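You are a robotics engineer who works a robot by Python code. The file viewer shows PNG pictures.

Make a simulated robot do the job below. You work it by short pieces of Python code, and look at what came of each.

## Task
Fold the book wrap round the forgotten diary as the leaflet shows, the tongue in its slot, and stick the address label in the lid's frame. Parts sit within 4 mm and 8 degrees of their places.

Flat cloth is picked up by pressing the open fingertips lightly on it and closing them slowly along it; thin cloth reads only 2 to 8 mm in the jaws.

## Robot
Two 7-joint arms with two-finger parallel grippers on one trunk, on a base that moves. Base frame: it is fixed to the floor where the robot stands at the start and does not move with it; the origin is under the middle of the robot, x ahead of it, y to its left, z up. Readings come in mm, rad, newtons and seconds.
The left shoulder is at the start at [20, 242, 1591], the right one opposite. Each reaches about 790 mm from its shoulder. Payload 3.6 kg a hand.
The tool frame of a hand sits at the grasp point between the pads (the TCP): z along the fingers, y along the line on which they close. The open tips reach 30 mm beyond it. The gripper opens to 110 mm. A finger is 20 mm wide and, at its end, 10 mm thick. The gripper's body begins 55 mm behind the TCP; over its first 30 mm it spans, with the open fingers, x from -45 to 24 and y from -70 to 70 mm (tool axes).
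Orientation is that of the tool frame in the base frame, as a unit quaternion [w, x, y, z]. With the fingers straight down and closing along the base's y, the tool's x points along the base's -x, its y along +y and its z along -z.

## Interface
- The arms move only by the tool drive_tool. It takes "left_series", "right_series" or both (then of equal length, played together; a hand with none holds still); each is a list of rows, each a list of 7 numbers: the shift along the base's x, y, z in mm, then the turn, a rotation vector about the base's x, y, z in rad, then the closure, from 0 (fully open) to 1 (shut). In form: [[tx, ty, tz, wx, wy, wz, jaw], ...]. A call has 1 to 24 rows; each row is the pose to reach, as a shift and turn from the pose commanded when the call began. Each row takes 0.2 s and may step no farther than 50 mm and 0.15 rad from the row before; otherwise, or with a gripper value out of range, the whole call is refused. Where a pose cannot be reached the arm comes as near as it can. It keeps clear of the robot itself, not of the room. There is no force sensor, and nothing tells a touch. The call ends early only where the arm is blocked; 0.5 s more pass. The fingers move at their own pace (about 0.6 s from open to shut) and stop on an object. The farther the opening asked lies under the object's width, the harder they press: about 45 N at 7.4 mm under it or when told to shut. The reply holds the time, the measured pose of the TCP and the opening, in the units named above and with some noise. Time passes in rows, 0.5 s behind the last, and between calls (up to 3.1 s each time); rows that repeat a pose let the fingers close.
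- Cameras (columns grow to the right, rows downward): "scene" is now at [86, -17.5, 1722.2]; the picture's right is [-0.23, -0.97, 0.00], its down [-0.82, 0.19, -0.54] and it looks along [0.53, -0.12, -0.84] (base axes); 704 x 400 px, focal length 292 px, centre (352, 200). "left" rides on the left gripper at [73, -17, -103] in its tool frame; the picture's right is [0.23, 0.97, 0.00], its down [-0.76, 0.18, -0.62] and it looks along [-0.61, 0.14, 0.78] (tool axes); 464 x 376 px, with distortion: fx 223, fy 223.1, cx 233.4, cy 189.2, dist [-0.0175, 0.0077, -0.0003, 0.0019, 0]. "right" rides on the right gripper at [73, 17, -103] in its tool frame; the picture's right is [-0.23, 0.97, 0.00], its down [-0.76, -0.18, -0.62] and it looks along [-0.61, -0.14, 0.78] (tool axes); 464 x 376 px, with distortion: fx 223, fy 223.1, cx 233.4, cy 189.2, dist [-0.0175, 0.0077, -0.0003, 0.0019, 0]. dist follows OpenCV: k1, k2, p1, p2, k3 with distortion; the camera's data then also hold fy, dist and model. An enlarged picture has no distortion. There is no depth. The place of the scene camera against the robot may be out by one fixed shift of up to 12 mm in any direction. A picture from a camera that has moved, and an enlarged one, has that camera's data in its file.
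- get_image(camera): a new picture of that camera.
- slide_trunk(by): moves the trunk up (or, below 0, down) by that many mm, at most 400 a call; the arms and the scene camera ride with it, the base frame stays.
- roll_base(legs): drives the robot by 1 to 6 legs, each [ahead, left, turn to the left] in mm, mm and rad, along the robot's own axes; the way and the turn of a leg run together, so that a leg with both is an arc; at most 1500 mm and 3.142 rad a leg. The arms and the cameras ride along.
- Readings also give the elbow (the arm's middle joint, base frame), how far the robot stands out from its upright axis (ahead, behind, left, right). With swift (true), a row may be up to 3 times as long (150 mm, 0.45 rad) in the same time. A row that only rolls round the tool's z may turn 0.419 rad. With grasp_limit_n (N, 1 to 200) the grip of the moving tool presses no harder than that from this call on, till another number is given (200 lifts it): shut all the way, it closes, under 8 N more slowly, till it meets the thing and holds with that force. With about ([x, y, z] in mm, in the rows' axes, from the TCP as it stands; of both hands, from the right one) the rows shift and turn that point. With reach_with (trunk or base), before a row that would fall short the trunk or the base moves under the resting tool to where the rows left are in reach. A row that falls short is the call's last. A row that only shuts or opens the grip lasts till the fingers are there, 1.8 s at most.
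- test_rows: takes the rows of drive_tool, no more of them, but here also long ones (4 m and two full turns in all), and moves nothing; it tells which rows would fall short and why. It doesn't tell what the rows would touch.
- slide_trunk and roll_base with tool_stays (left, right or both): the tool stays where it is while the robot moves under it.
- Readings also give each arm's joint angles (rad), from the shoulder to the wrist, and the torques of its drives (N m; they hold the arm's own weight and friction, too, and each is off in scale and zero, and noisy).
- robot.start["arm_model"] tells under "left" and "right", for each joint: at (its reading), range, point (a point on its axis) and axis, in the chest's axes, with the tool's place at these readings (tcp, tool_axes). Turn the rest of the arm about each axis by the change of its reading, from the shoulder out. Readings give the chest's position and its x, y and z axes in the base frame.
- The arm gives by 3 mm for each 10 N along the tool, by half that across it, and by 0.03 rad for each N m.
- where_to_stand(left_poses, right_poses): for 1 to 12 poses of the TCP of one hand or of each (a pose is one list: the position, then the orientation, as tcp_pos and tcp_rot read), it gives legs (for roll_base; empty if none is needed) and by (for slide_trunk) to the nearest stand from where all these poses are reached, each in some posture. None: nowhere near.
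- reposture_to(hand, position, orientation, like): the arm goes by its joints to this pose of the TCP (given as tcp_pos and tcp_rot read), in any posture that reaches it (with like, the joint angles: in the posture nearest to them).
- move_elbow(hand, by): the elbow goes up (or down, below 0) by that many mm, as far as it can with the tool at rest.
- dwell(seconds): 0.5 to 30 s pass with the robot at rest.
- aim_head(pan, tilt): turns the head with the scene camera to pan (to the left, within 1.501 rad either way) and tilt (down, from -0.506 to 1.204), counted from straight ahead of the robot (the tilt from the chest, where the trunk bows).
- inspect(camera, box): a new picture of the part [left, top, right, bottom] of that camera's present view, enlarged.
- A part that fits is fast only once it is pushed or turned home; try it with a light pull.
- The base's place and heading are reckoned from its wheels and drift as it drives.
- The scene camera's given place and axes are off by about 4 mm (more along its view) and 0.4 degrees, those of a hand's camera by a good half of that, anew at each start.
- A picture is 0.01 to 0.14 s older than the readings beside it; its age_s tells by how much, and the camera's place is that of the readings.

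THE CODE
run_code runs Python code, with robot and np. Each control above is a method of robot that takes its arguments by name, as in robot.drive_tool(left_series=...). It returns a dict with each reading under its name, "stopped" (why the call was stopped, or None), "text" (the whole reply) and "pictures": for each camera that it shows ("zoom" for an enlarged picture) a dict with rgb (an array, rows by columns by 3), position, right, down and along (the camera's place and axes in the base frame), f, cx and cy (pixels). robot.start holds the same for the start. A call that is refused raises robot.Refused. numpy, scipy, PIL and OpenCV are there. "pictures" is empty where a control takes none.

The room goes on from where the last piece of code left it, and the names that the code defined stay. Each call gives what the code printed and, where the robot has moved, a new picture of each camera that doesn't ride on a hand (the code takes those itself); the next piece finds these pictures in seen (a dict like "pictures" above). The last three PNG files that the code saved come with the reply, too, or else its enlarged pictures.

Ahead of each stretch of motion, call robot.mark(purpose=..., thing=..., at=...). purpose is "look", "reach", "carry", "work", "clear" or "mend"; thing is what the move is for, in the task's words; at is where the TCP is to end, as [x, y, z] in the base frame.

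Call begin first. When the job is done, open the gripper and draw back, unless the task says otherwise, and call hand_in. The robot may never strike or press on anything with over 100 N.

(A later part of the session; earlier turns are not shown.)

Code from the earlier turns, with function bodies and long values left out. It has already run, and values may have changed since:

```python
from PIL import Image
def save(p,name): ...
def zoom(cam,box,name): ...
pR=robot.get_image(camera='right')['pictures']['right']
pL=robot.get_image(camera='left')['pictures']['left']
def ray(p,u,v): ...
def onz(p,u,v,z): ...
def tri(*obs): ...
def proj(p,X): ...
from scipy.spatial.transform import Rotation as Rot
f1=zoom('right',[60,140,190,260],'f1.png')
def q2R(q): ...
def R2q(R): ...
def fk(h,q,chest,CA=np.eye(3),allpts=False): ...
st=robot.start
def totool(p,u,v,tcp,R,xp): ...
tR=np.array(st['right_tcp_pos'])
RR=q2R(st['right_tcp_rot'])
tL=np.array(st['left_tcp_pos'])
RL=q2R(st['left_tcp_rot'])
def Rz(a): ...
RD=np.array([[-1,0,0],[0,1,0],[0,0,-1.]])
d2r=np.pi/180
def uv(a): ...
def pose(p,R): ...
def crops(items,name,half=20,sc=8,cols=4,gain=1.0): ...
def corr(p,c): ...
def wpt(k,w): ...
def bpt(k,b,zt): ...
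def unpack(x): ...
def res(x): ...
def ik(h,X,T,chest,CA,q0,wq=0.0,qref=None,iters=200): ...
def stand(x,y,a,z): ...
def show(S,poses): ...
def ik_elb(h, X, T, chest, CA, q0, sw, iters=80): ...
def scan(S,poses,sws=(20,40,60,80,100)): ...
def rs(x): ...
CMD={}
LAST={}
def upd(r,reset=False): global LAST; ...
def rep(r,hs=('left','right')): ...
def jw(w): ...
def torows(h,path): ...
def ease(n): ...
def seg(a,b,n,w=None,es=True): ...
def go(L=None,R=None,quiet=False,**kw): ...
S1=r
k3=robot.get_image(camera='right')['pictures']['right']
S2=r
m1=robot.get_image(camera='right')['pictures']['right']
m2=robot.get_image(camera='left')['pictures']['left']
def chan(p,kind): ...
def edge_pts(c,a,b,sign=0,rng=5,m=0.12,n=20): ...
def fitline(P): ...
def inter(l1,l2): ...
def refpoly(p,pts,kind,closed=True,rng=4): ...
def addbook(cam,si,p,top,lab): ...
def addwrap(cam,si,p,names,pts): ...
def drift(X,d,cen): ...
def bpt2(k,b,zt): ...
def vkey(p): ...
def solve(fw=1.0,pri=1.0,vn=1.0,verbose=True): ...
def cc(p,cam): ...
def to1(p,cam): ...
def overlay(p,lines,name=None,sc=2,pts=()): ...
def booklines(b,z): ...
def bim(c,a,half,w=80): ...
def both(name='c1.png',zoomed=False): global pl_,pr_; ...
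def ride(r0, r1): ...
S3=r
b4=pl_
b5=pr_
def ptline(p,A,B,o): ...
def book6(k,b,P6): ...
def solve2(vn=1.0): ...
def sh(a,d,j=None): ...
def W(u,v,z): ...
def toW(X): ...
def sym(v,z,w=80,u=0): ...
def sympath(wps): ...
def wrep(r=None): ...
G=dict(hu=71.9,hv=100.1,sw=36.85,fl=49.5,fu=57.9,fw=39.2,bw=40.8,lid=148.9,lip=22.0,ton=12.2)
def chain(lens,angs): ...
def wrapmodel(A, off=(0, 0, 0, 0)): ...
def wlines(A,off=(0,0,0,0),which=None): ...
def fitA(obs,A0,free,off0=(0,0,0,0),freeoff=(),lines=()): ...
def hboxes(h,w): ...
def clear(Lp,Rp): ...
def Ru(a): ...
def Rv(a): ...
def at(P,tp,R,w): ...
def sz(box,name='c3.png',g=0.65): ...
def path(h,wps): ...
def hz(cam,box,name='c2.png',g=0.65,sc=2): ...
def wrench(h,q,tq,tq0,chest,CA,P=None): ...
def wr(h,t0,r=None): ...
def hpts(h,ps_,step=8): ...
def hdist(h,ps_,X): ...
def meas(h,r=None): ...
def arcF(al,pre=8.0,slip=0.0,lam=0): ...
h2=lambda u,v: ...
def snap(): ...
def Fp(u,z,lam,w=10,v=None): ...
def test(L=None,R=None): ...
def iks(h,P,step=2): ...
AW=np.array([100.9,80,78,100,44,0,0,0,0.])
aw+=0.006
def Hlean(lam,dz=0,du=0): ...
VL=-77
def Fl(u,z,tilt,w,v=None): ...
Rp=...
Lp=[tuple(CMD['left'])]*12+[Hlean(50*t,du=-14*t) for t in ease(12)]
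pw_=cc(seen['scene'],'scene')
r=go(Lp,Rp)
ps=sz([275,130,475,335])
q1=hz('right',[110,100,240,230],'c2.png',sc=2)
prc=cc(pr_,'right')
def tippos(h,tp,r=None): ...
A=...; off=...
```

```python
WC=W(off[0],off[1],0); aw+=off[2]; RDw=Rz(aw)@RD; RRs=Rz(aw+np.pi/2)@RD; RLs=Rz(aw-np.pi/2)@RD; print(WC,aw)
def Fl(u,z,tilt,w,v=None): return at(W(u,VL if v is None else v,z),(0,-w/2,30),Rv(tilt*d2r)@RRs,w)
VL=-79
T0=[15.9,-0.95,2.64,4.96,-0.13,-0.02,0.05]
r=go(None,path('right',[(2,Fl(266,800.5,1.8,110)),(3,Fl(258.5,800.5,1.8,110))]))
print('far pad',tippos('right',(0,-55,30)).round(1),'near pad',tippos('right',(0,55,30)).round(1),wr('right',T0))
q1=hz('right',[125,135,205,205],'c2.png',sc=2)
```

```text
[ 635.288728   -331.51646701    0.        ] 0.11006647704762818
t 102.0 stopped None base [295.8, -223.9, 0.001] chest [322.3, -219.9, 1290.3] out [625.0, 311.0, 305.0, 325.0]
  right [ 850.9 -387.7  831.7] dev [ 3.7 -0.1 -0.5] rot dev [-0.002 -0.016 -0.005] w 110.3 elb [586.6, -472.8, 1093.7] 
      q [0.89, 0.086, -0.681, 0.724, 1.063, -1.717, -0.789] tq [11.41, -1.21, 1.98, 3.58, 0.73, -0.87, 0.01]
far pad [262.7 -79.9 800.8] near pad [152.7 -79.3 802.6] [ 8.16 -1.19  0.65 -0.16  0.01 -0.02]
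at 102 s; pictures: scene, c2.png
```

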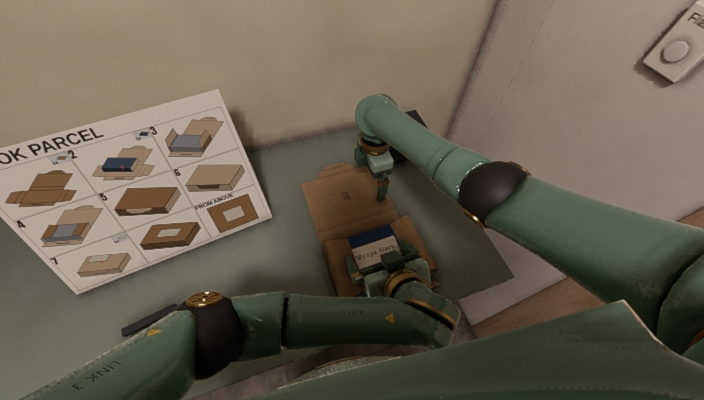

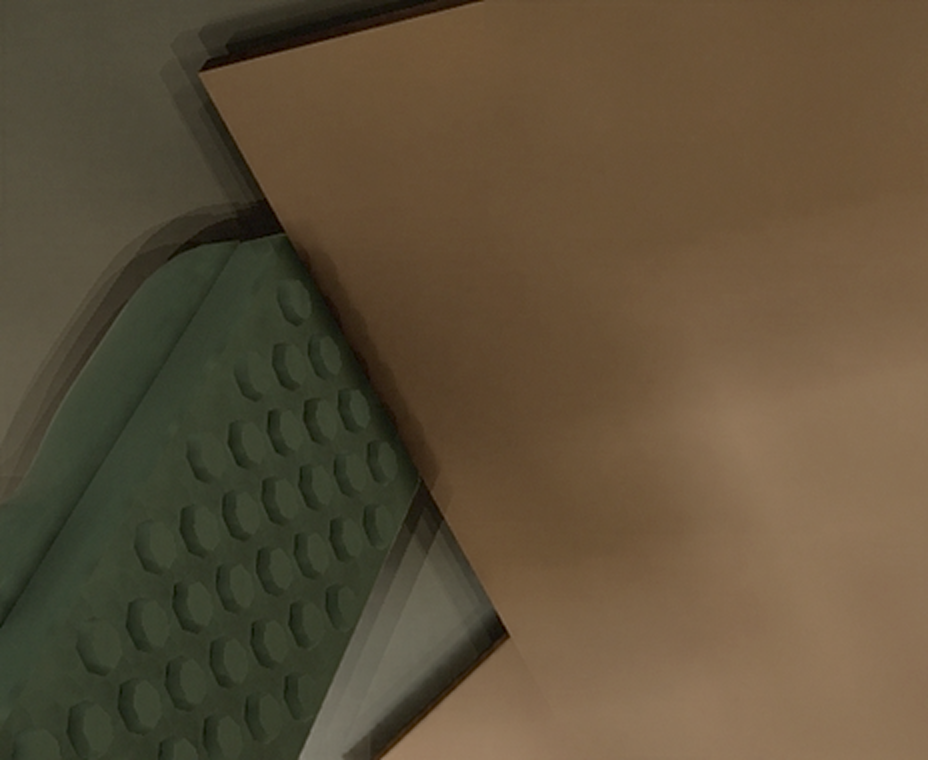

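```python
def mapz(pa,uv_,pb): return np.array([(uv_[0]-pa['cx'])/pa['f']*pb['f']+pb['cx'],(uv_[1]-pa['cy'])/pa['f']*pb['f']+pb['cy']])
for x in ((309.5,52.5),(347,123),(295,55)): print((mapz(f1,x,q1)+0.5)*2-0.5)
m=meas('right')
for tp in ((10,-55,30),(10,-55,28),(10,-54,30),(-10,-55,30),(-10,-55,28)): print(tp,((proj(q1,m[0]+m[1]@np.array(tp,float))+0.5)*2-0.5).round(1))
```

```text
[291.6026764  233.39245742]
[420.98223844 476.62603406]
[241.57591241 242.01776156]
(10, -55, 30) [249.7 252.5]
(10, -55, 28) [239.8 268.8]
(10, -54, 30) [264.3 249.4]
(-10, -55, 30) [386.1 501.2]
(-10, -55, 28) [378.2 518.7]
at 102 s; pictures: none, as the robot has not moved
```

```python
def fresh():
    r=robot.get_image(camera='right'); 
    if 'right_tcp_pos' in r: upd(r)
    return r
r=fresh(); print([k for k in r.keys()])
if 'right_tcp_pos' in r:
    rep(r); print('far pad',tippos('right',(0,-55,30)).round(1),'near pad',tippos('right',(0,55,30)).round(1),wr('right',T0))
```

```text
['stopped', 'text', 'taken', 'pictures']
at 102 s; pictures: none, as the robot has not moved
```

```python
print(r['text'],r['taken'])
def camframe(p):
    A=np.array([p['right'],p['down'],p['along']],float).T; U,_,Vt=np.linalg.svd(A); return np.array(p['position'],float),U@Vt
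MOUNT={}
for h,p,t,R in (('right',pR,tR,RR),('left',pL,tL,RL)):
    c_,A_=camframe(p); print(h,(R.T@(c_-t)).round(1),(R.T@A_).round(3).T)
for h,sy in (('right',1),('left',-1)):
    c_,A_=camframe(pR if h=='right' else pL); R=RR if h=='right' else RL
    ri=np.array([-0.226*sy,0.974,0]); al=np.array([-0.6063,-0.1407*sy,0.7827]); ri/=np.linalg.norm(ri); al-=ri*(al@ri); al/=np.linalg.norm(al)
    MOUNT[h]=(np.array([73,17*sy,-103.]),np.array([ri,np.cross(al,ri),al]).T); print(MOUNT[h][1].T.round(3))
def tool_from(h,p):
    c_,A_=camframe(p); R=A_@MOUNT[h][1].T; return c_-R@MOUNT[h][0],R
for k in range(3):
    p=robot.get_image(camera='right')['pictures']['right']; t,R=tool_from('right',p); print(t.round(1),toW(t+R@[0,-55,30]).round(1),Rot.from_matrix(R@CMD['right'][1].T).as_rotvec().round(3))
```

```text
taken 
right [  74.4   16.2 -103.6] [[-0.226  0.974  0.001]
 [-0.762 -0.177 -0.623]
 [-0.607 -0.141  0.782]]
left [  74.6  -16.2 -102. ] [[ 0.228  0.974  0.002]
 [-0.764  0.18  -0.62 ]
 [-0.604  0.14   0.785]]
[[-0.226  0.974  0.   ]
 [-0.762 -0.177 -0.622]
 [-0.606 -0.141  0.783]]
[[ 0.226  0.974  0.   ]
 [-0.762  0.177 -0.622]
 [-0.606  0.141  0.783]]
[ 848.3 -389.7  832. ] [259.8 -81.6 801. ] [-0.002 -0.014 -0.004]
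[ 848.3 -389.7  832. ] [259.8 -81.6 801. ] [-0.002 -0.014 -0.004]
[ 848.3 -389.7  832. ] [259.8 -81.6 801. ] [-0.002 -0.014 -0.004]
at 102 s; pictures: none, as the robot has not moved
```

```python
for nm,h,p,r_ in (('S0','right',pR,st),('S0','left',pL,st),('S1','right',k3,S1),('S2','right',m1,S2),('S2','left',m2,S2),('S3','right',b5,S3),('S3','left',b4,S3)):
    t,R=tool_from(h,p); print(nm,h,(t-r_[h+'_tcp_pos']).round(1),Rot.from_matrix(R@q2R(r_[h+'_tcp_rot']).T).as_rotvec().round(4))
p=robot.get_image(camera='left')['pictures']['left']; t,R=tool_from('left',p); print((t-LAST['left_tcp_pos']).round(1))
for h in ('left','right'):
    X,T=fk(h,LAST[h+'_joint angles'],np.array(LAST['chest position']),LAST['chest axes']); print(h,X.round(1),LAST[h+'_tcp_pos'])
```

```text
S0 right [-1.3 -0.9  0.7] [-0.0008 -0.001  -0.0001]
S0 left [-1.9  0.7 -1.3] [-0.0024  0.0027  0.0019]
S1 right [-1.  -0.4  1.2] [-0.0012 -0.0032 -0.0027]
S2 right [-1.3 -0.5 -2. ] [-0.0027  0.0012 -0.0031]
S2 left [-0.6  0.  -0.3] [ 0.0013  0.0017 -0.0006]
S3 right [-1.5 -1.8  1. ] [ 0.0008 -0.0006 -0.0004]
S3 left [-1.2  0.1  0.7] [-0.0013 -0.0045  0.0001]
[-0.7 -0.3  0.6]
left [ 617.1 -336.7  863.4] [617.6, -337.8, 863.5]
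right [ 849.9 -385.6  832.4] [850.9, -387.7, 831.7]
at 102 s; pictures: none, as the robot has not moved
```

```python
r=go(None,path('right',[(1,Fl(264,800,2.6,110)),(1,Fl(264,798.3,2.6,110)),(3,Fl(257.5,798.6,2.8,110))]))
print('far pad',tippos('right',(0,-55,30)).round(1),'near pad',tippos('right',(0,55,30)).round(1),wr('right',T0))
q1=hz('right',[125,135,205,205],'c2.png',sc=2)
```

```text
t 103.3 stopped None base [295.9, -223.9, 0.001] chest [322.2, -219.8, 1290.3] out [626.0, 311.0, 305.0, 322.0]
  right [ 851.2 -386.3  830.6] dev [ 4.4  1.3 -0.7] rot dev [-0.001 -0.022 -0.007] w 110.3 elb [589.9, -468.7, 1096.3] 
      q [0.901, 0.075, -0.679, 0.695, 1.063, -1.716, -0.796] tq [9.76, -1.2, 1.49, 2.69, 0.92, -1.16, -0.05]
far pad [262.8 -78.6 799.1] near pad [152.8 -77.9 802.1] [10.36 -1.43  2.17 -0.18 -0.   -0.07]
at 103 s; pictures: scene, c2.png
```

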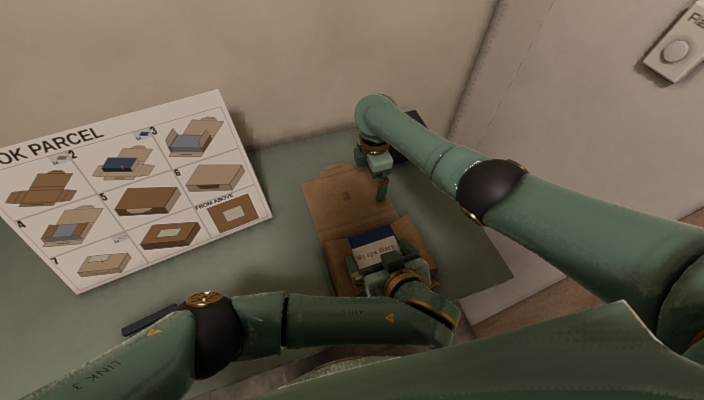

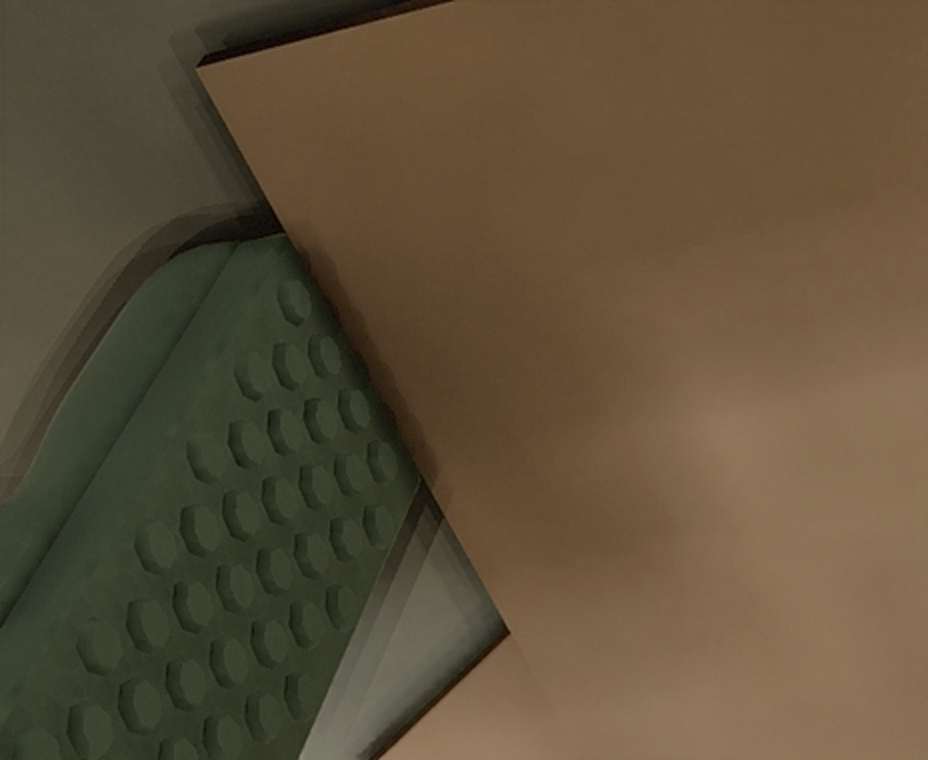

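```python
robot.mark(purpose='work',thing='lid of the book wrap',at=list(W(105,VL,960)))
Rp=[Fl(112.7+np.sqrt(150.1**2-h_**2)-5,799.8+h_,2.8,110) for h_ in (4,10,18,28,38,45)]
r=go(None,Rp)
print('far pad',tippos('right',(0,-55,30)).round(1),'near pad',tippos('right',(0,55,30)).round(1),wr('right',T0))
q1=hz('right',[125,135,205,205],'c2.png',sc=2)
ps=sz([275,130,475,335])
```

```text
t 105.0 stopped None base [295.6, -223.9, 0.001] chest [320.1, -220.4, 1290.1] out [616.0, 311.0, 305.0, 341.0]
  right [ 840.  -388.5  876.1] dev [-0.2 -0.1 -1.4] rot dev [ 0.    -0.004  0.   ] w 110.3 elb [577.5, -490.9, 1083.0] 
      q [0.846, 0.136, -0.616, 0.97, 1.185, -2.009, -0.609] tq [15.85, -0.45, 3.27, 5.11, 0.02, -0.12, -0.03]
far pad [250.8 -79.1 843.6] near pad [140.9 -79.2 848.6] [ 1.07  0.72 -1.4  -0.22  0.   -0.05]
at 105 s; pictures: scene, c2.png, c3.png
```

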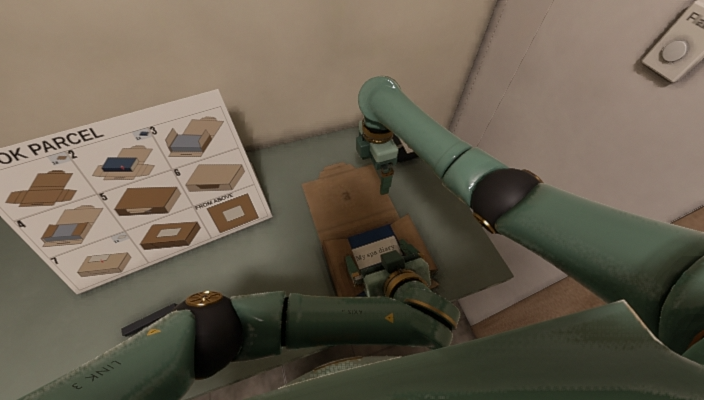

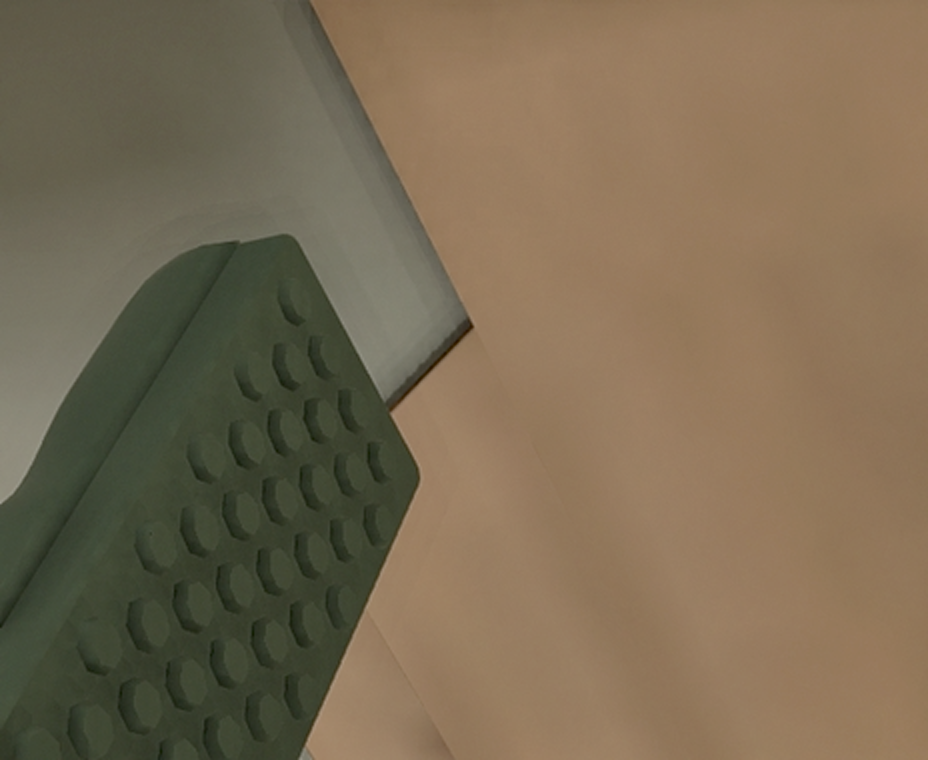

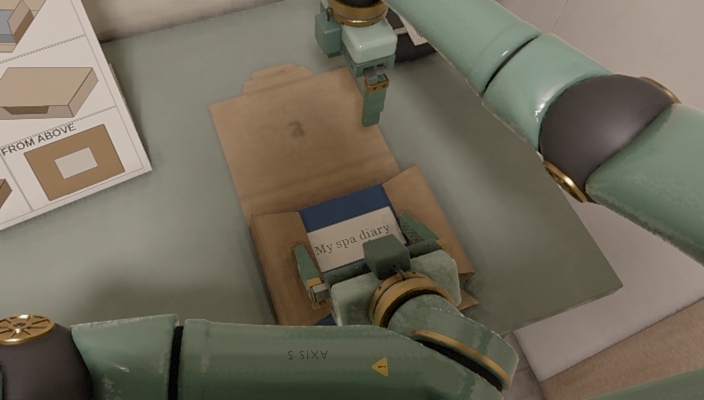

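```python
q2=hz('right',[110,20,464,240],'c2.png',sc=2)
ps2=sz([290,150,420,215],'c3.png')
pl_=robot.get_image(camera='left')['pictures']['left']; save(pl_,'c1.png')
rep(LAST,['left'])
```

```text
t 105.0 stopped None base [295.6, -223.9, 0.001] chest [320.1, -220.4, 1290.1] out [616.0, 311.0, 305.0, 341.0]
  left [ 616.6 -339.1  864.1] dev [-2.3 -2.3  4.4] rot dev [ 0.009 -0.015 -0.004] w 108.7 elb [510.5, -72.1, 1040.6] 
      q [0.682, -0.208, -1.801, 1.382, 0.538, -2.135, 2.581] tq [4.48, -4.71, 2.9, 1.64, 1.19, 1.19, 0.33]
at 105 s; pictures: c2.png, c3.png, c1.png
```

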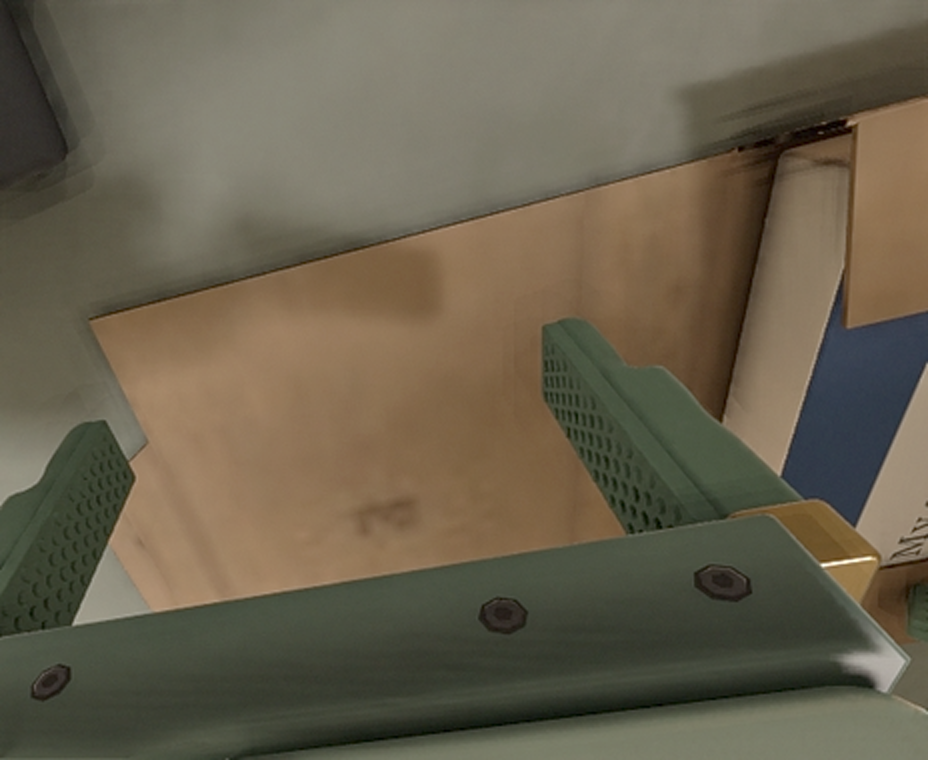

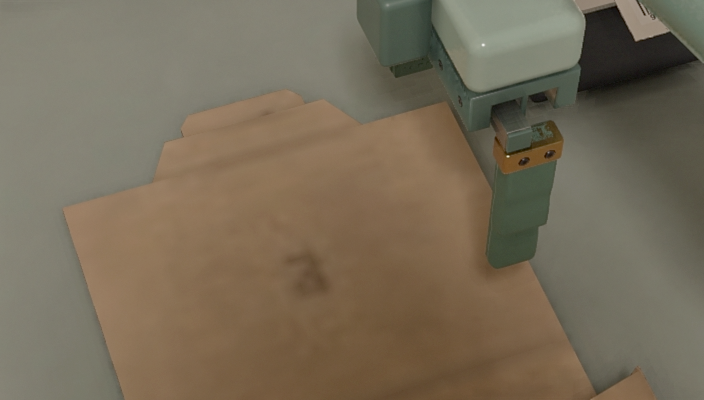

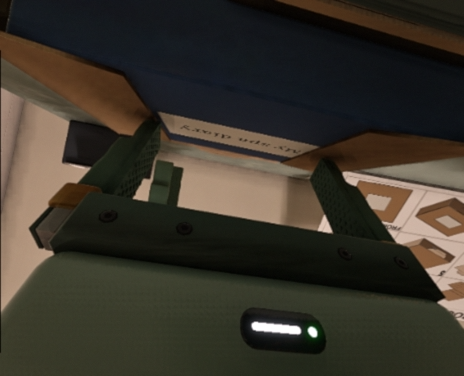

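```python
A,off=fitA([(q2,'lidFR',h2(89,319)),(q2,'lip0R',h2(147,443)),(ps2,'lidFL',(64,208)),(ps2,'lidFR',(448,101)),(ps2,'lip0R',(357,123)),(ps2,'lip0L',(154,180)),(q2,'baseFR',h2(738,151)),(q2,'flapRF',h2(848,328))],AW,[2],off0=(-3,0,0,0),freeoff=(0,1,2))
print(toW(wrapmodel(A,off)['lidFR']).round(1))
print(wr('left',[9.5,-4.5,4.5,3.5,0.3,0.3,0]))
```

```text
A [100.9  80.   74.7 100.   44.    0.    0.    0.    0. ] off [-2.337 -4.572  0.002  0.   ] res [-2.5  0.4 -0.5  0.4 -0.6 -0.1 -1.3  1.1  4.4  2.6  1.2  2.6 -4.2  0.3  1.   1.8]
[ 259.5 -103.6  800.6]
[ 3.03  0.65  7.1   0.12  0.55 -0.3 ]
at 105 s; pictures: none, as the robot has not moved
```

```python
WC=W(off[0],off[1]*0.7,0); print(WC)
robot.mark(purpose='mend',thing='lid of the book wrap',at=list(W(205,VL,831)))
VL=-76
Lp=seg(CMD['left'],sh(CMD['left'],[0,0,-2.5]),2)
r=go(Lp,path('right',[(2,Fl(267,812,2.6,110)),(2,Fl(266,799,2.6,110)),(3,Fl(257.5,799.3,2.8,110))]),quiet=True)
T0=[15.9,-0.7,2.9,5.0,-0.05,-0.07,0.0]
def snap(): return robot.inspect(camera='right',box=[125,135,205,205])['pictures']['zoom']['rgb']
ims=[snap()]; m=tippos('right',(0,-55,30)); F=wr('right',T0); print(m.round(1),F)
robot.mark(purpose='work',thing='lid of the book wrap',at=list(W(105,VL,960)))
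uc=257.5
for z_ in (803.5,807,812):
    uc-=np.clip((9-F[0])/2.2,-1,2.5)+0.4
    r=go(None,seg(CMD['right'],Fl(uc,z_,2.8,110),2),quiet=True); m=tippos('right',(0,-55,30)); F=wr('right',T0); print(round(uc,1),z_,m.round(1),F)
    ims.append(snap())
    if F[0]<2: break
Image.fromarray((255*(np.hstack(ims)/255.)**0.6).astype(np.uint8)).save('c1.png')
```

```text
[ 633.31779134 -334.95405022    0.        ]
[261.5 -75.9 800.9] [11.85 -2.21  1.53 -0.09 -0.   -0.03]
258.1 803.5 [263.3 -76.  804.1] [10.53 -2.76  0.23  0.1  -0.03 -0.05]
258.4 807 [261.5 -74.5 808.5] [11.47 -1.54  0.44 -0.08  0.02  0.01]
259.0 812 [257.9 -73.9 812. ] [ 0.46  0.09 -0.57 -0.05 -0.04 -0.  ]
at 109 s; pictures: scene, c1.png
```

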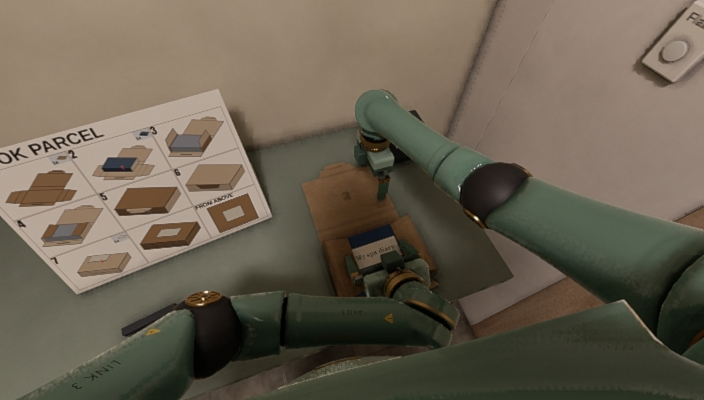

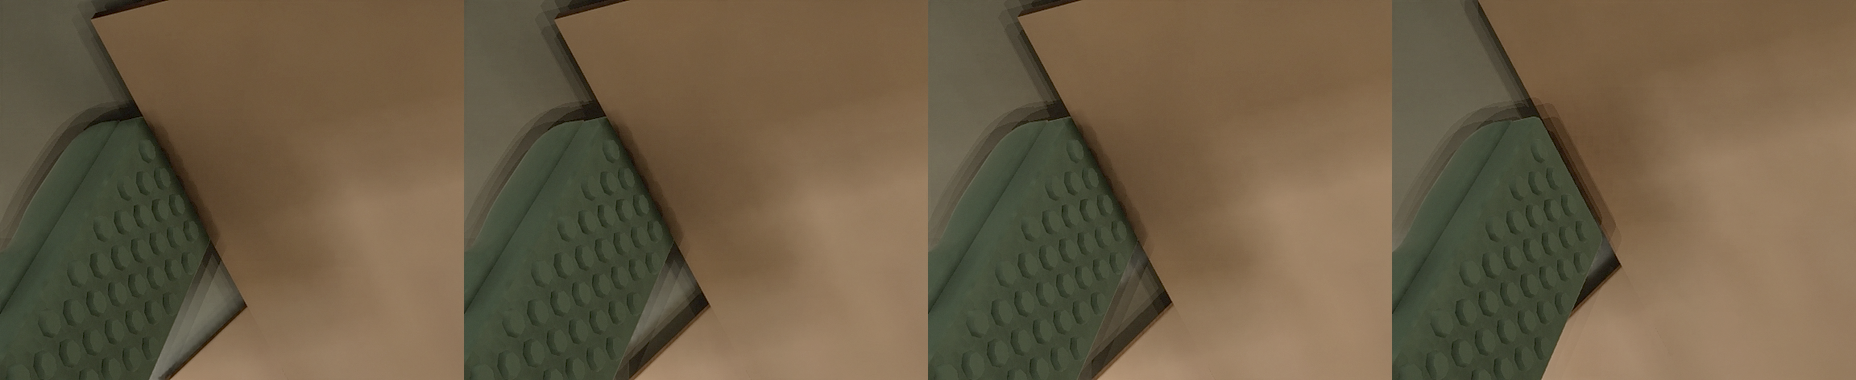

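```python
ch=np.array(LAST['chest position'])+[8,0,-70]; CA=LAST['chest axes']
x=Fl(301,800,2.0,110,v=-10); q,e,pts=ik('right',x[0],x[1],ch,CA,LAST['right_joint angles']); print(q.round(2),e,pts[3].round(),np.linalg.norm(pts[5]-pts[1]))
x=meas('left'); q,e,pts=ik('left',x[0],x[1],ch,CA,LAST['left_joint angles']); print(q.round(2),e,pts[3].round(),pts[5].round())
print(robot.where_to_stand(left_poses=[pose(*meas('left')[:2])],right_poses=[pose(*Fl(301,800,2.0,110,v=-10)[:2])])['text'])
```

```text
[ 1.06 -0.08 -0.66  0.58  1.09 -1.85 -0.68] 2.457013445972046e-07 [ 620. -419. 1070.] 591.8281719218871
[ 0.64 -0.19 -1.65  1.61  0.61 -2.42  2.55] 6.683821783732619e-07 [510. -67. 966.] [ 470. -353.  983.]
legs: [[-150.0, -150.0, 0.0], [0.0, 0.0, 0.524]]
by: -400.0
at 109 s; pictures: scene
```

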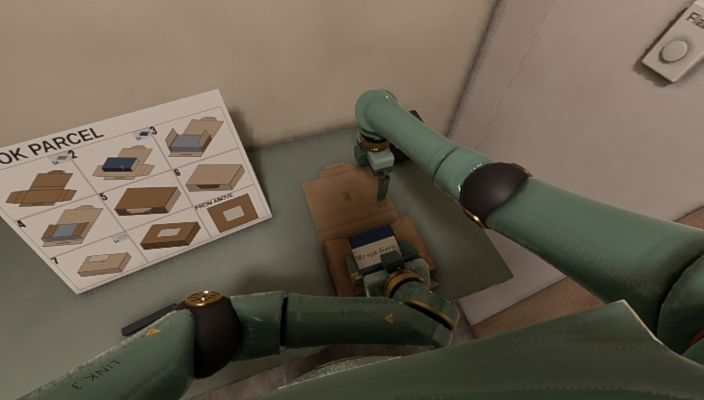

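```python
robot.mark(purpose='reach',thing='tongue of the book wrap',at=list(W(246,-8,831)))
r0=LAST
r=robot.slide_trunk(by=-80,tool_stays='both'); upd(r); rep(r); print(r['chest axes'])
ps=sz([275,110,475,335])
both()
```

```text
t 110.5 stopped None base [295.7, -223.9, 0.001] chest [337.7, -221.2, 1225.7] out [622.0, 311.0, 304.0, 346.0]
  left [ 616.3 -338.2  862.7] dev [-2.6 -1.4  5.5] rot dev [ 0.011 -0.019 -0.007] w 109.2 elb [511.6, -66.5, 963.3] 
      q [0.654, -0.188, -1.656, 1.607, 0.586, -2.423, 2.555] tq [2.46, -1.26, 1.86, -0.02, 2.2, 2.11, 0.48]
  right [ 845.  -386.7  845.9] dev [-0.9  1.2  1.2] rot dev [ 0.    -0.004  0.   ] w 110.3 elb [586.4, -495.6, 1015.9] 
      q [0.864, 0.152, -0.565, 1.136, 1.29, -2.224, -0.452] tq [15.39, -0.52, 3.1, 4.97, -0.14, 0.05, -0.01]
[[0.9936, -0.0006, -0.1131], [0.0006, 1.0, -0.0001], [0.1131, 0.0, 0.9936]]
at 111 s; pictures: scene, c3.png, c1.png
```

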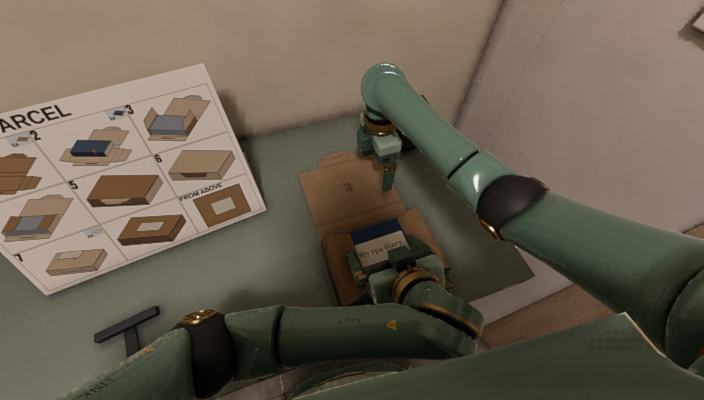

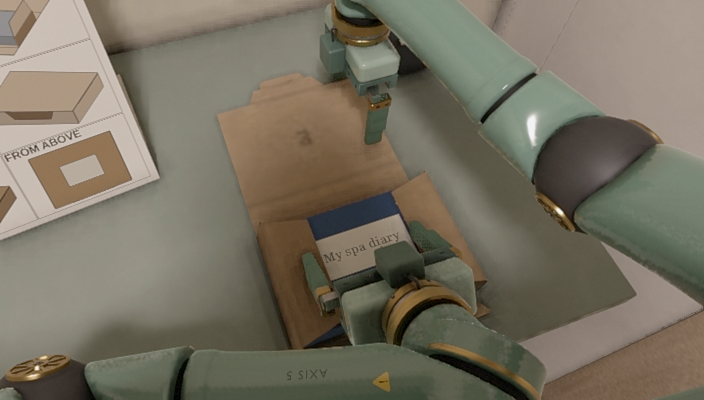

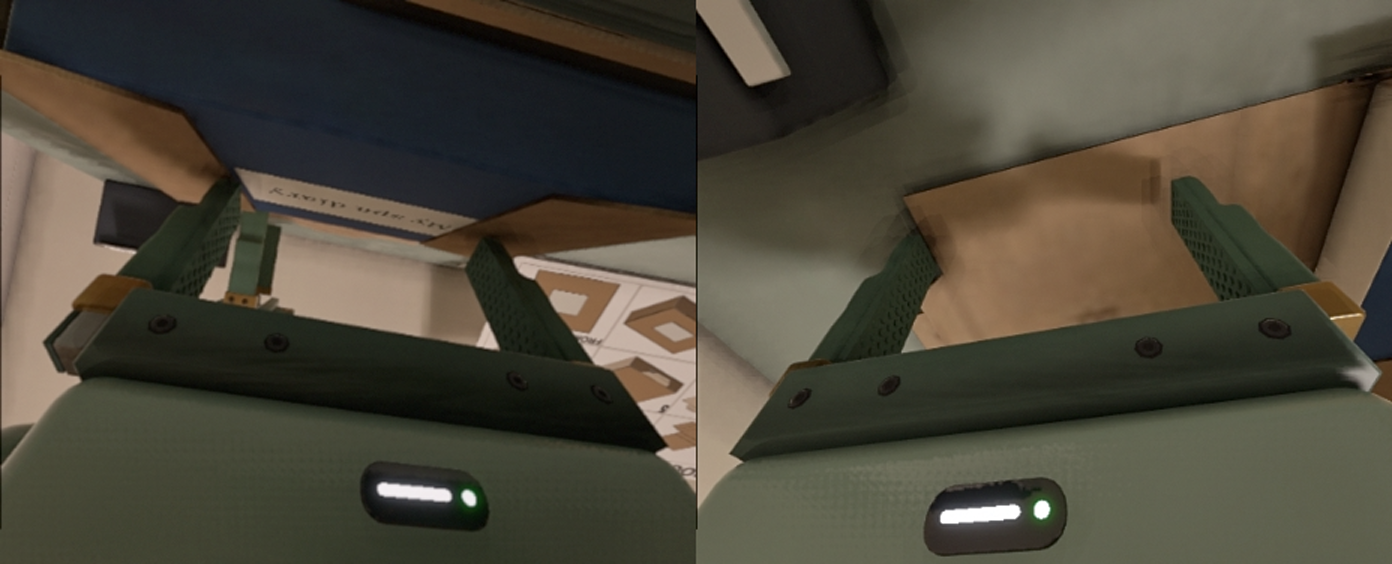

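```python
VL=-8
Rp=path('right',[(4,Fl(301.5,810,2.4,110)),(2,Fl(301.5,799,2.4,110))])
test(None,Rp)
r=go(None,Rp); print(tippos('right',(0,-55,30)).round(1),tippos('right',(0,55,30)).round(1))
q1=hz('right',[110,110,230,210],'c2.png',sc=2)
overlay(q1,wlines(AW),'c2.png')
```

```text
every row is in reach
t 112.1 stopped None base [295.7, -223.9, 0.001] chest [335.7, -222.3, 1224.5] out [657.0, 311.0, 304.0, 303.0]
  right [ 880.9 -316.5  831.5] dev [ 0.4 -0.8  0.2] rot dev [-0.002 -0.004 -0.001] w 109.6 elb [624.6, -425.3, 1059.8] 
      q [1.068, -0.065, -0.665, 0.663, 1.112, -1.897, -0.63] tq [14.7, -1.59, 1.8, 4.45, -0.02, 0.34, 0.01]
[301.9  -9.  799.4] [192.   -8.9 803.6]
at 112 s; pictures: scene, c2.png
```

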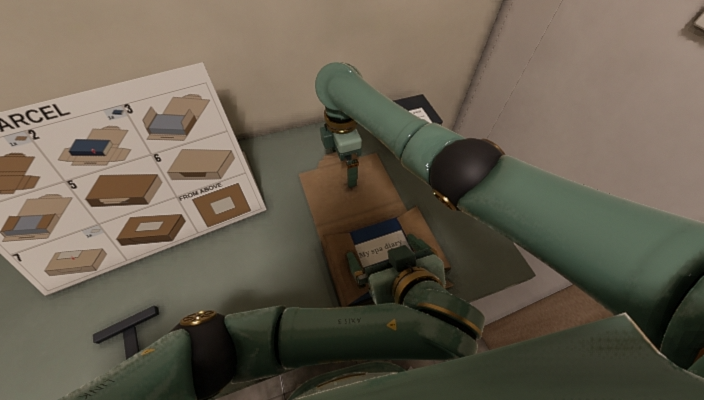

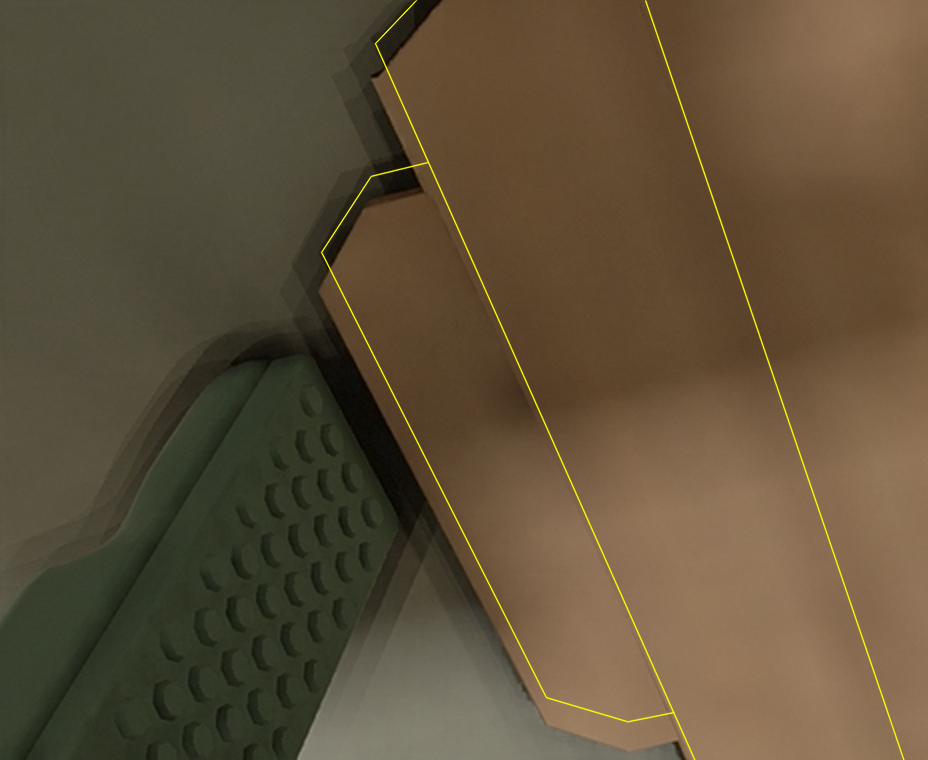

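```python
robot.mark(purpose='work',thing='tongue of the book wrap',at=list(W(225,VL,836)))
T0=[15.9,-1.5,2.3,4.8,-0.05,0.1,0.0]
Rp=[Fl(u_,z_,2.6,110) for u_,z_ in ((297,799.3),(294,799.5),(293.6,802.5),(292.6,805),(291,807),(289,808))]
r=go(None,Rp,quiet=True); print(tippos('right',(0,-55,30)).round(1),wr('right',T0))
q1=hz('right',[110,90,270,210],'c2.png',sc=2)
ps=sz([290,135,400,205])
```

```text
[294.5  -6.4 809.7] [18.75  0.47 -1.93 -0.11  0.02  0.1 ]
at 114 s; pictures: scene, c2.png, c3.png
```

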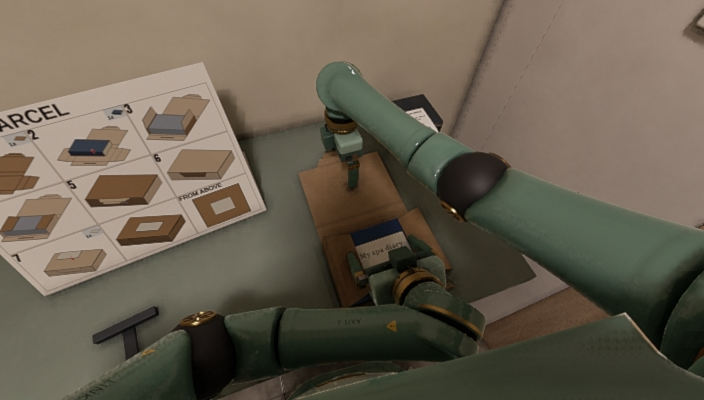

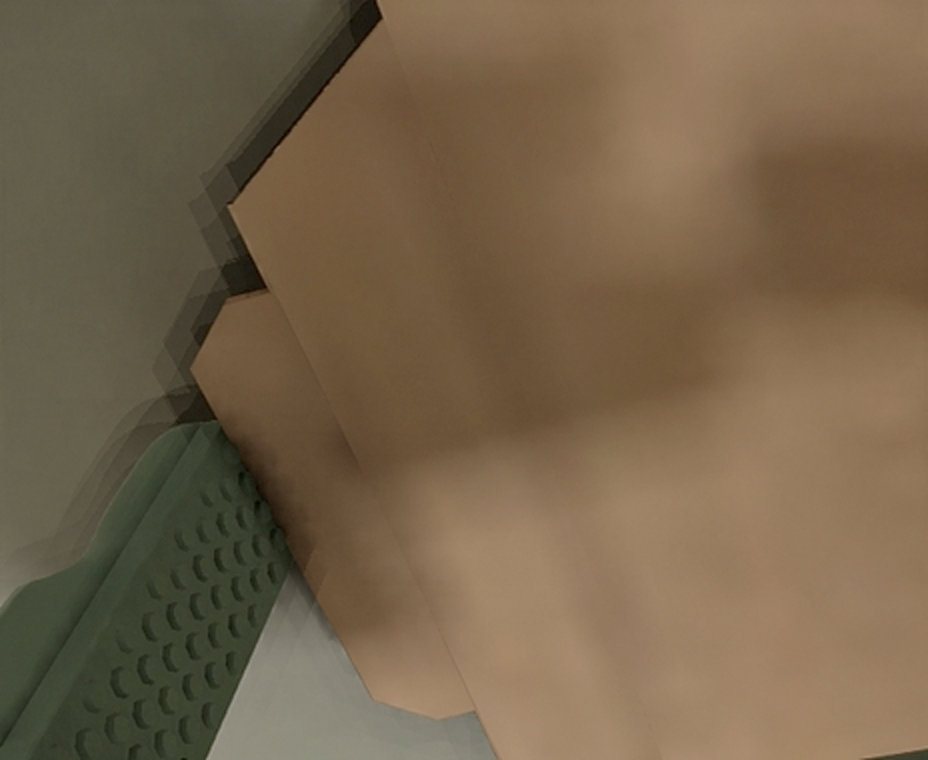

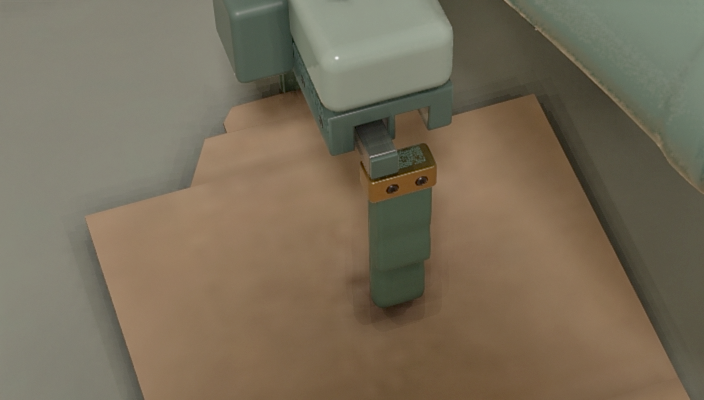

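```python
q2=hz('right',[110,20,464,240],'c1.png',sc=2)
obs=[(q1,'lip0R',h2(380,16)),(q1,'lip1R',h2(229,205)),(q1,'ton0R',h2(268,290)),(q1,'ton1R',h2(227,299)),(q1,'ton2R',h2(191,370)),(q1,'ton2L',h2(374,700)),(q1,'ton1L',h2(436,719)),(q1,'ton0L',h2(475,711)),(ps,'lidFL',(86,216)),(ps,'lidFR',(535,95)),(ps,'lip0L',(191,186)),(ps,'lip1L',(206,139))]
A,off=fitA(obs,AW,[6,7,8],off0=(0,0,0,0.9),freeoff=(0,1,2))
c_=chain([G['bw'],G['lid'],G['lip'],G['ton']],A[5:9]); print([x.round(1) for x in c_])
overlay(q2,wlines(A,off),'c1.png')
```

```text
A [100.9  80.   78.  100.   44.    0.    4.4  -1.6  -0.4] off [-4.529 -1.007  0.006  0.9  ] res [ 2.   4.3 -2.1 -3.1  0.6  0.2 -1.2  1.5 -1.7 -4.1 -0.   1.6  1.   0.7 -0.7  0.7 -0.9  1.2  1.4 -0.2  2.7  1.8 -0.6  1.5]
[array([0., 0.]), array([40.8,  0. ]), array([189.3,  11.3]), array([211.2,  12.4]), array([223.4,  12.9])]
at 114 s; pictures: c1.png
```

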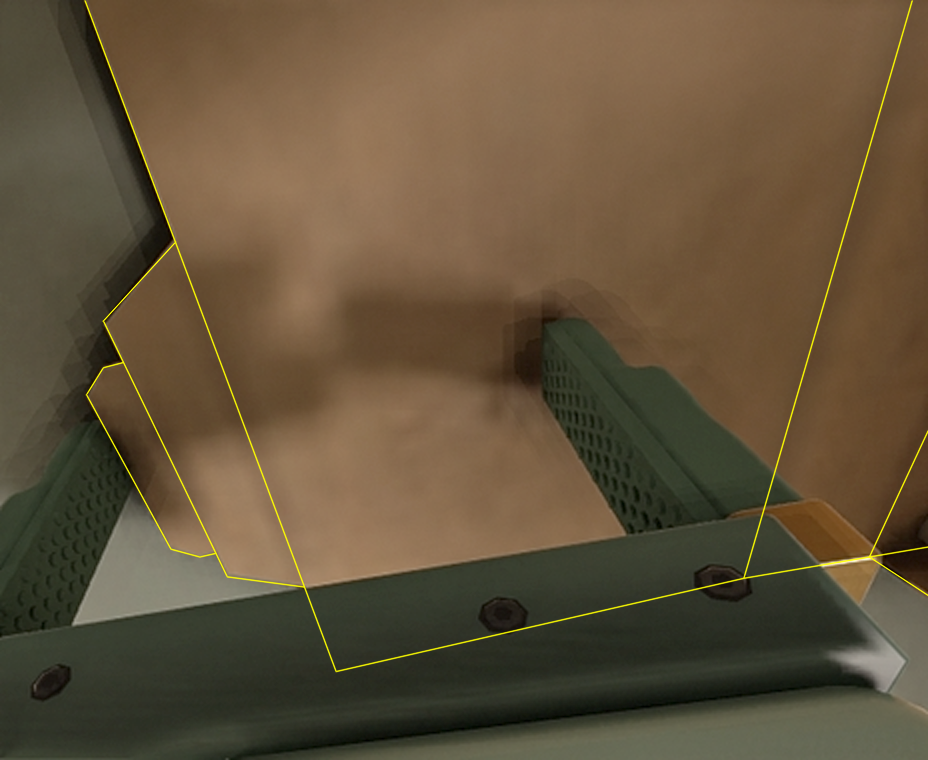

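```python
Rp=[Fl(u_,z_,t_,110) for u_,z_,t_ in ((289,808,1.0),(288.5,808,-0.6),(287.5,808,-2.2),(286,808,-3.0))]
r=go(None,Rp,quiet=True); print(tippos('right',(0,-55,30)).round(1),tippos('right',(0,55,30)).round(1),wr('right',T0))
q1=hz('right',[110,90,270,210],'c2.png',sc=2)
ps=sz([290,135,400,205])
```

```text
[287.9  -6.5 810. ] [178.1  -6.8 803. ] [ 5.74  0.79  1.11 -0.03 -0.04  0.04]
at 115 s; pictures: scene, c2.png, c3.png
```

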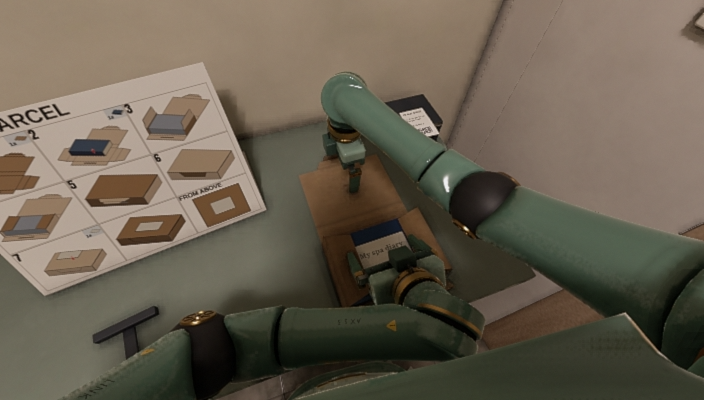

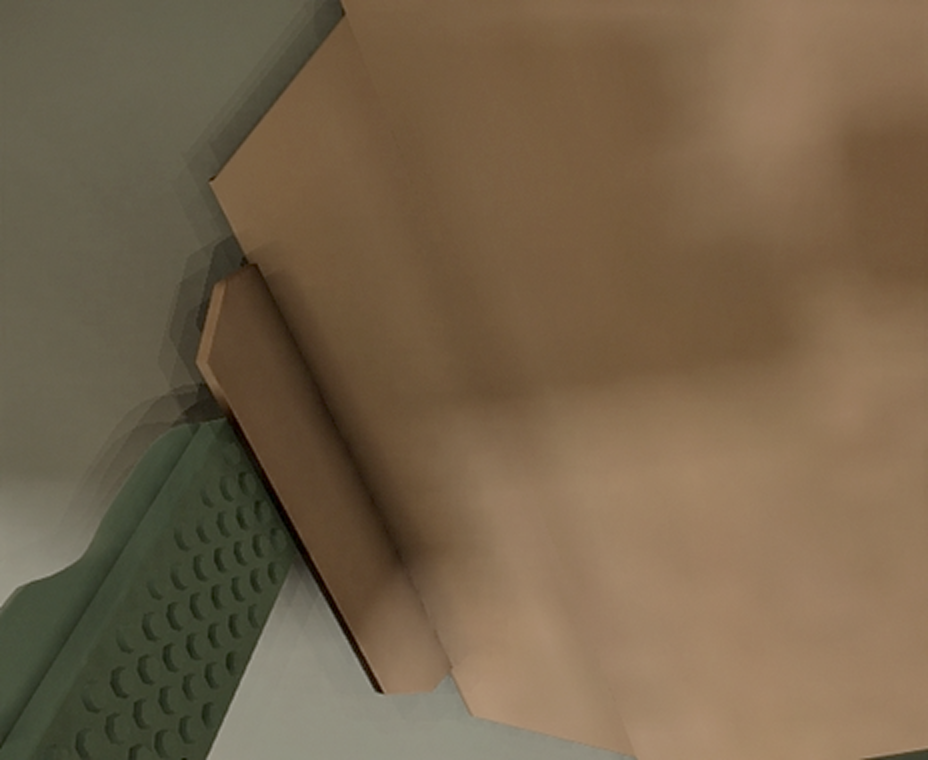

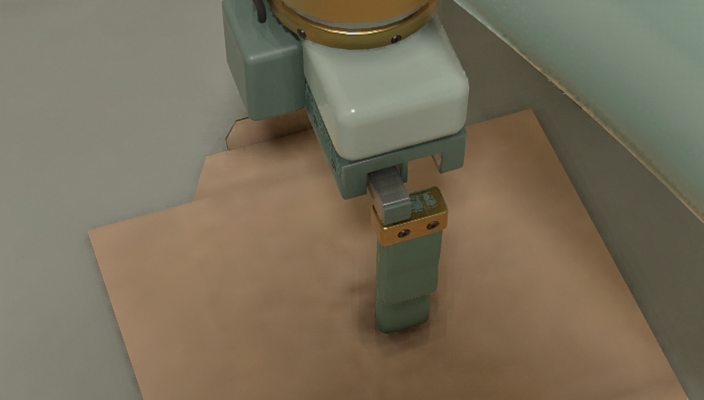

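```python
obs=[(q1,'lip0R',h2(344,14)),(q1,'lip1R',h2(211,182)),(q1,'ton0R',h2(252,264)),(q1,'ton1R',h2(218,283)),(q1,'ton2R',h2(201,361)),(q1,'ton2L',h2(379,692)),(q1,'ton0L',h2(449,672)),(q1,'lip1L',h2(472,715)),(ps,'lidFL',(88,231)),(ps,'lidFR',(531,110)),(ps,'lip0L',(194,201)),(ps,'lip1L',(207,156))]
A0=AW.copy();A0[8]=65
A,off=fitA(obs,A0,[7,8],off0=(0,0,0,0.6),freeoff=(0,1,2))
M=wrapmodel(A,off); print(toW((M['ton0L']+M['ton0R'])/2).round(1),toW((M['ton2L']+M['ton2R'])/2).round(1))
overlay(q1,wlines(A,off),'c2.png')
```

```text
A [100.9  80.   78.  100.   44.    0.    0.    2.8  64.1] off [-3.829 -0.497  0.009  0.6  ] res [ 2.3  0.5 -2.5 -3.8 -1.7 -1.4 -0.  -0.3 -1.9 -2.   1.6  3.1 -0.6 -2.2  0.3  1.7 -3.   2.3 -2.1  0.8 -2.2  2.8 -3.8  1. ]
[279.7   2.1 802.3] [284.5   2.2 813.5]
at 115 s; pictures: c2.png
```

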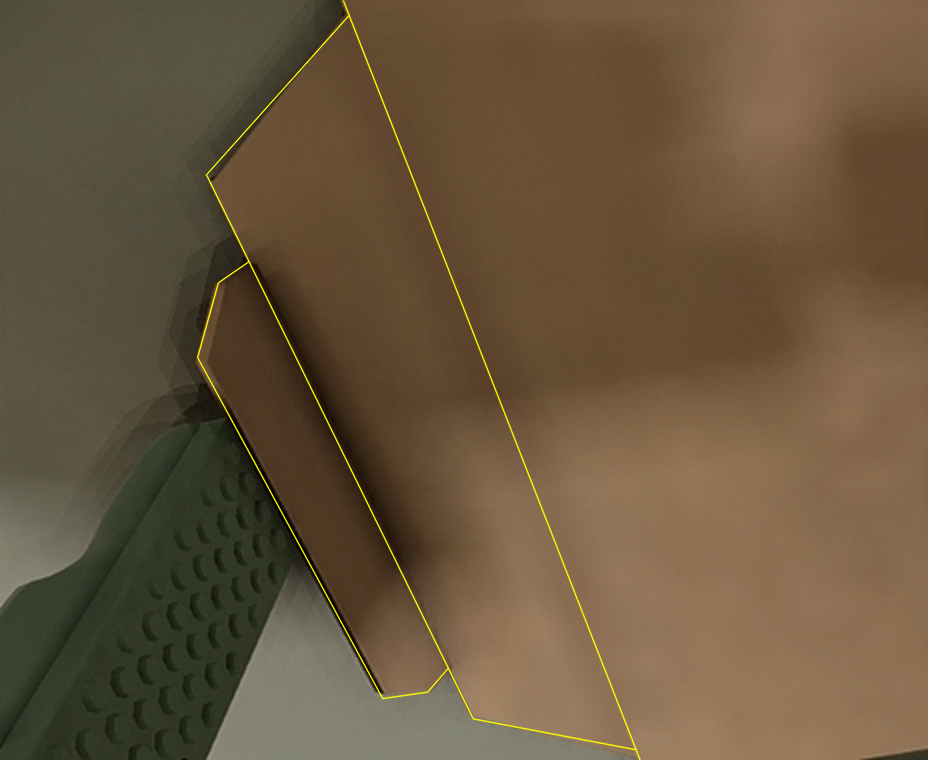

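```python
Rp=[Fl(u_,z_,t_,110) for u_,z_,t_ in ((283,807.5,-3.0),(279.5,807.3,-2.9),(276.5,806.3,-2.4),(274.5,805,-1.7),(273.3,803.5,-0.9))]
r=go(None,Rp,quiet=True); print(tippos('right',(0,-55,30)).round(1),tippos('right',(0,55,30)).round(1),wr('right',T0))
q1=hz('right',[110,90,270,210],'c2.png',sc=2)
ps=sz([290,135,400,205])
```

```text
[274.   -5.1 805.6] [164.1  -5.1 802.4] [ 5.35  0.53  2.15 -0.01  0.05  0.11]
at 116 s; pictures: scene, c2.png, c3.png
```

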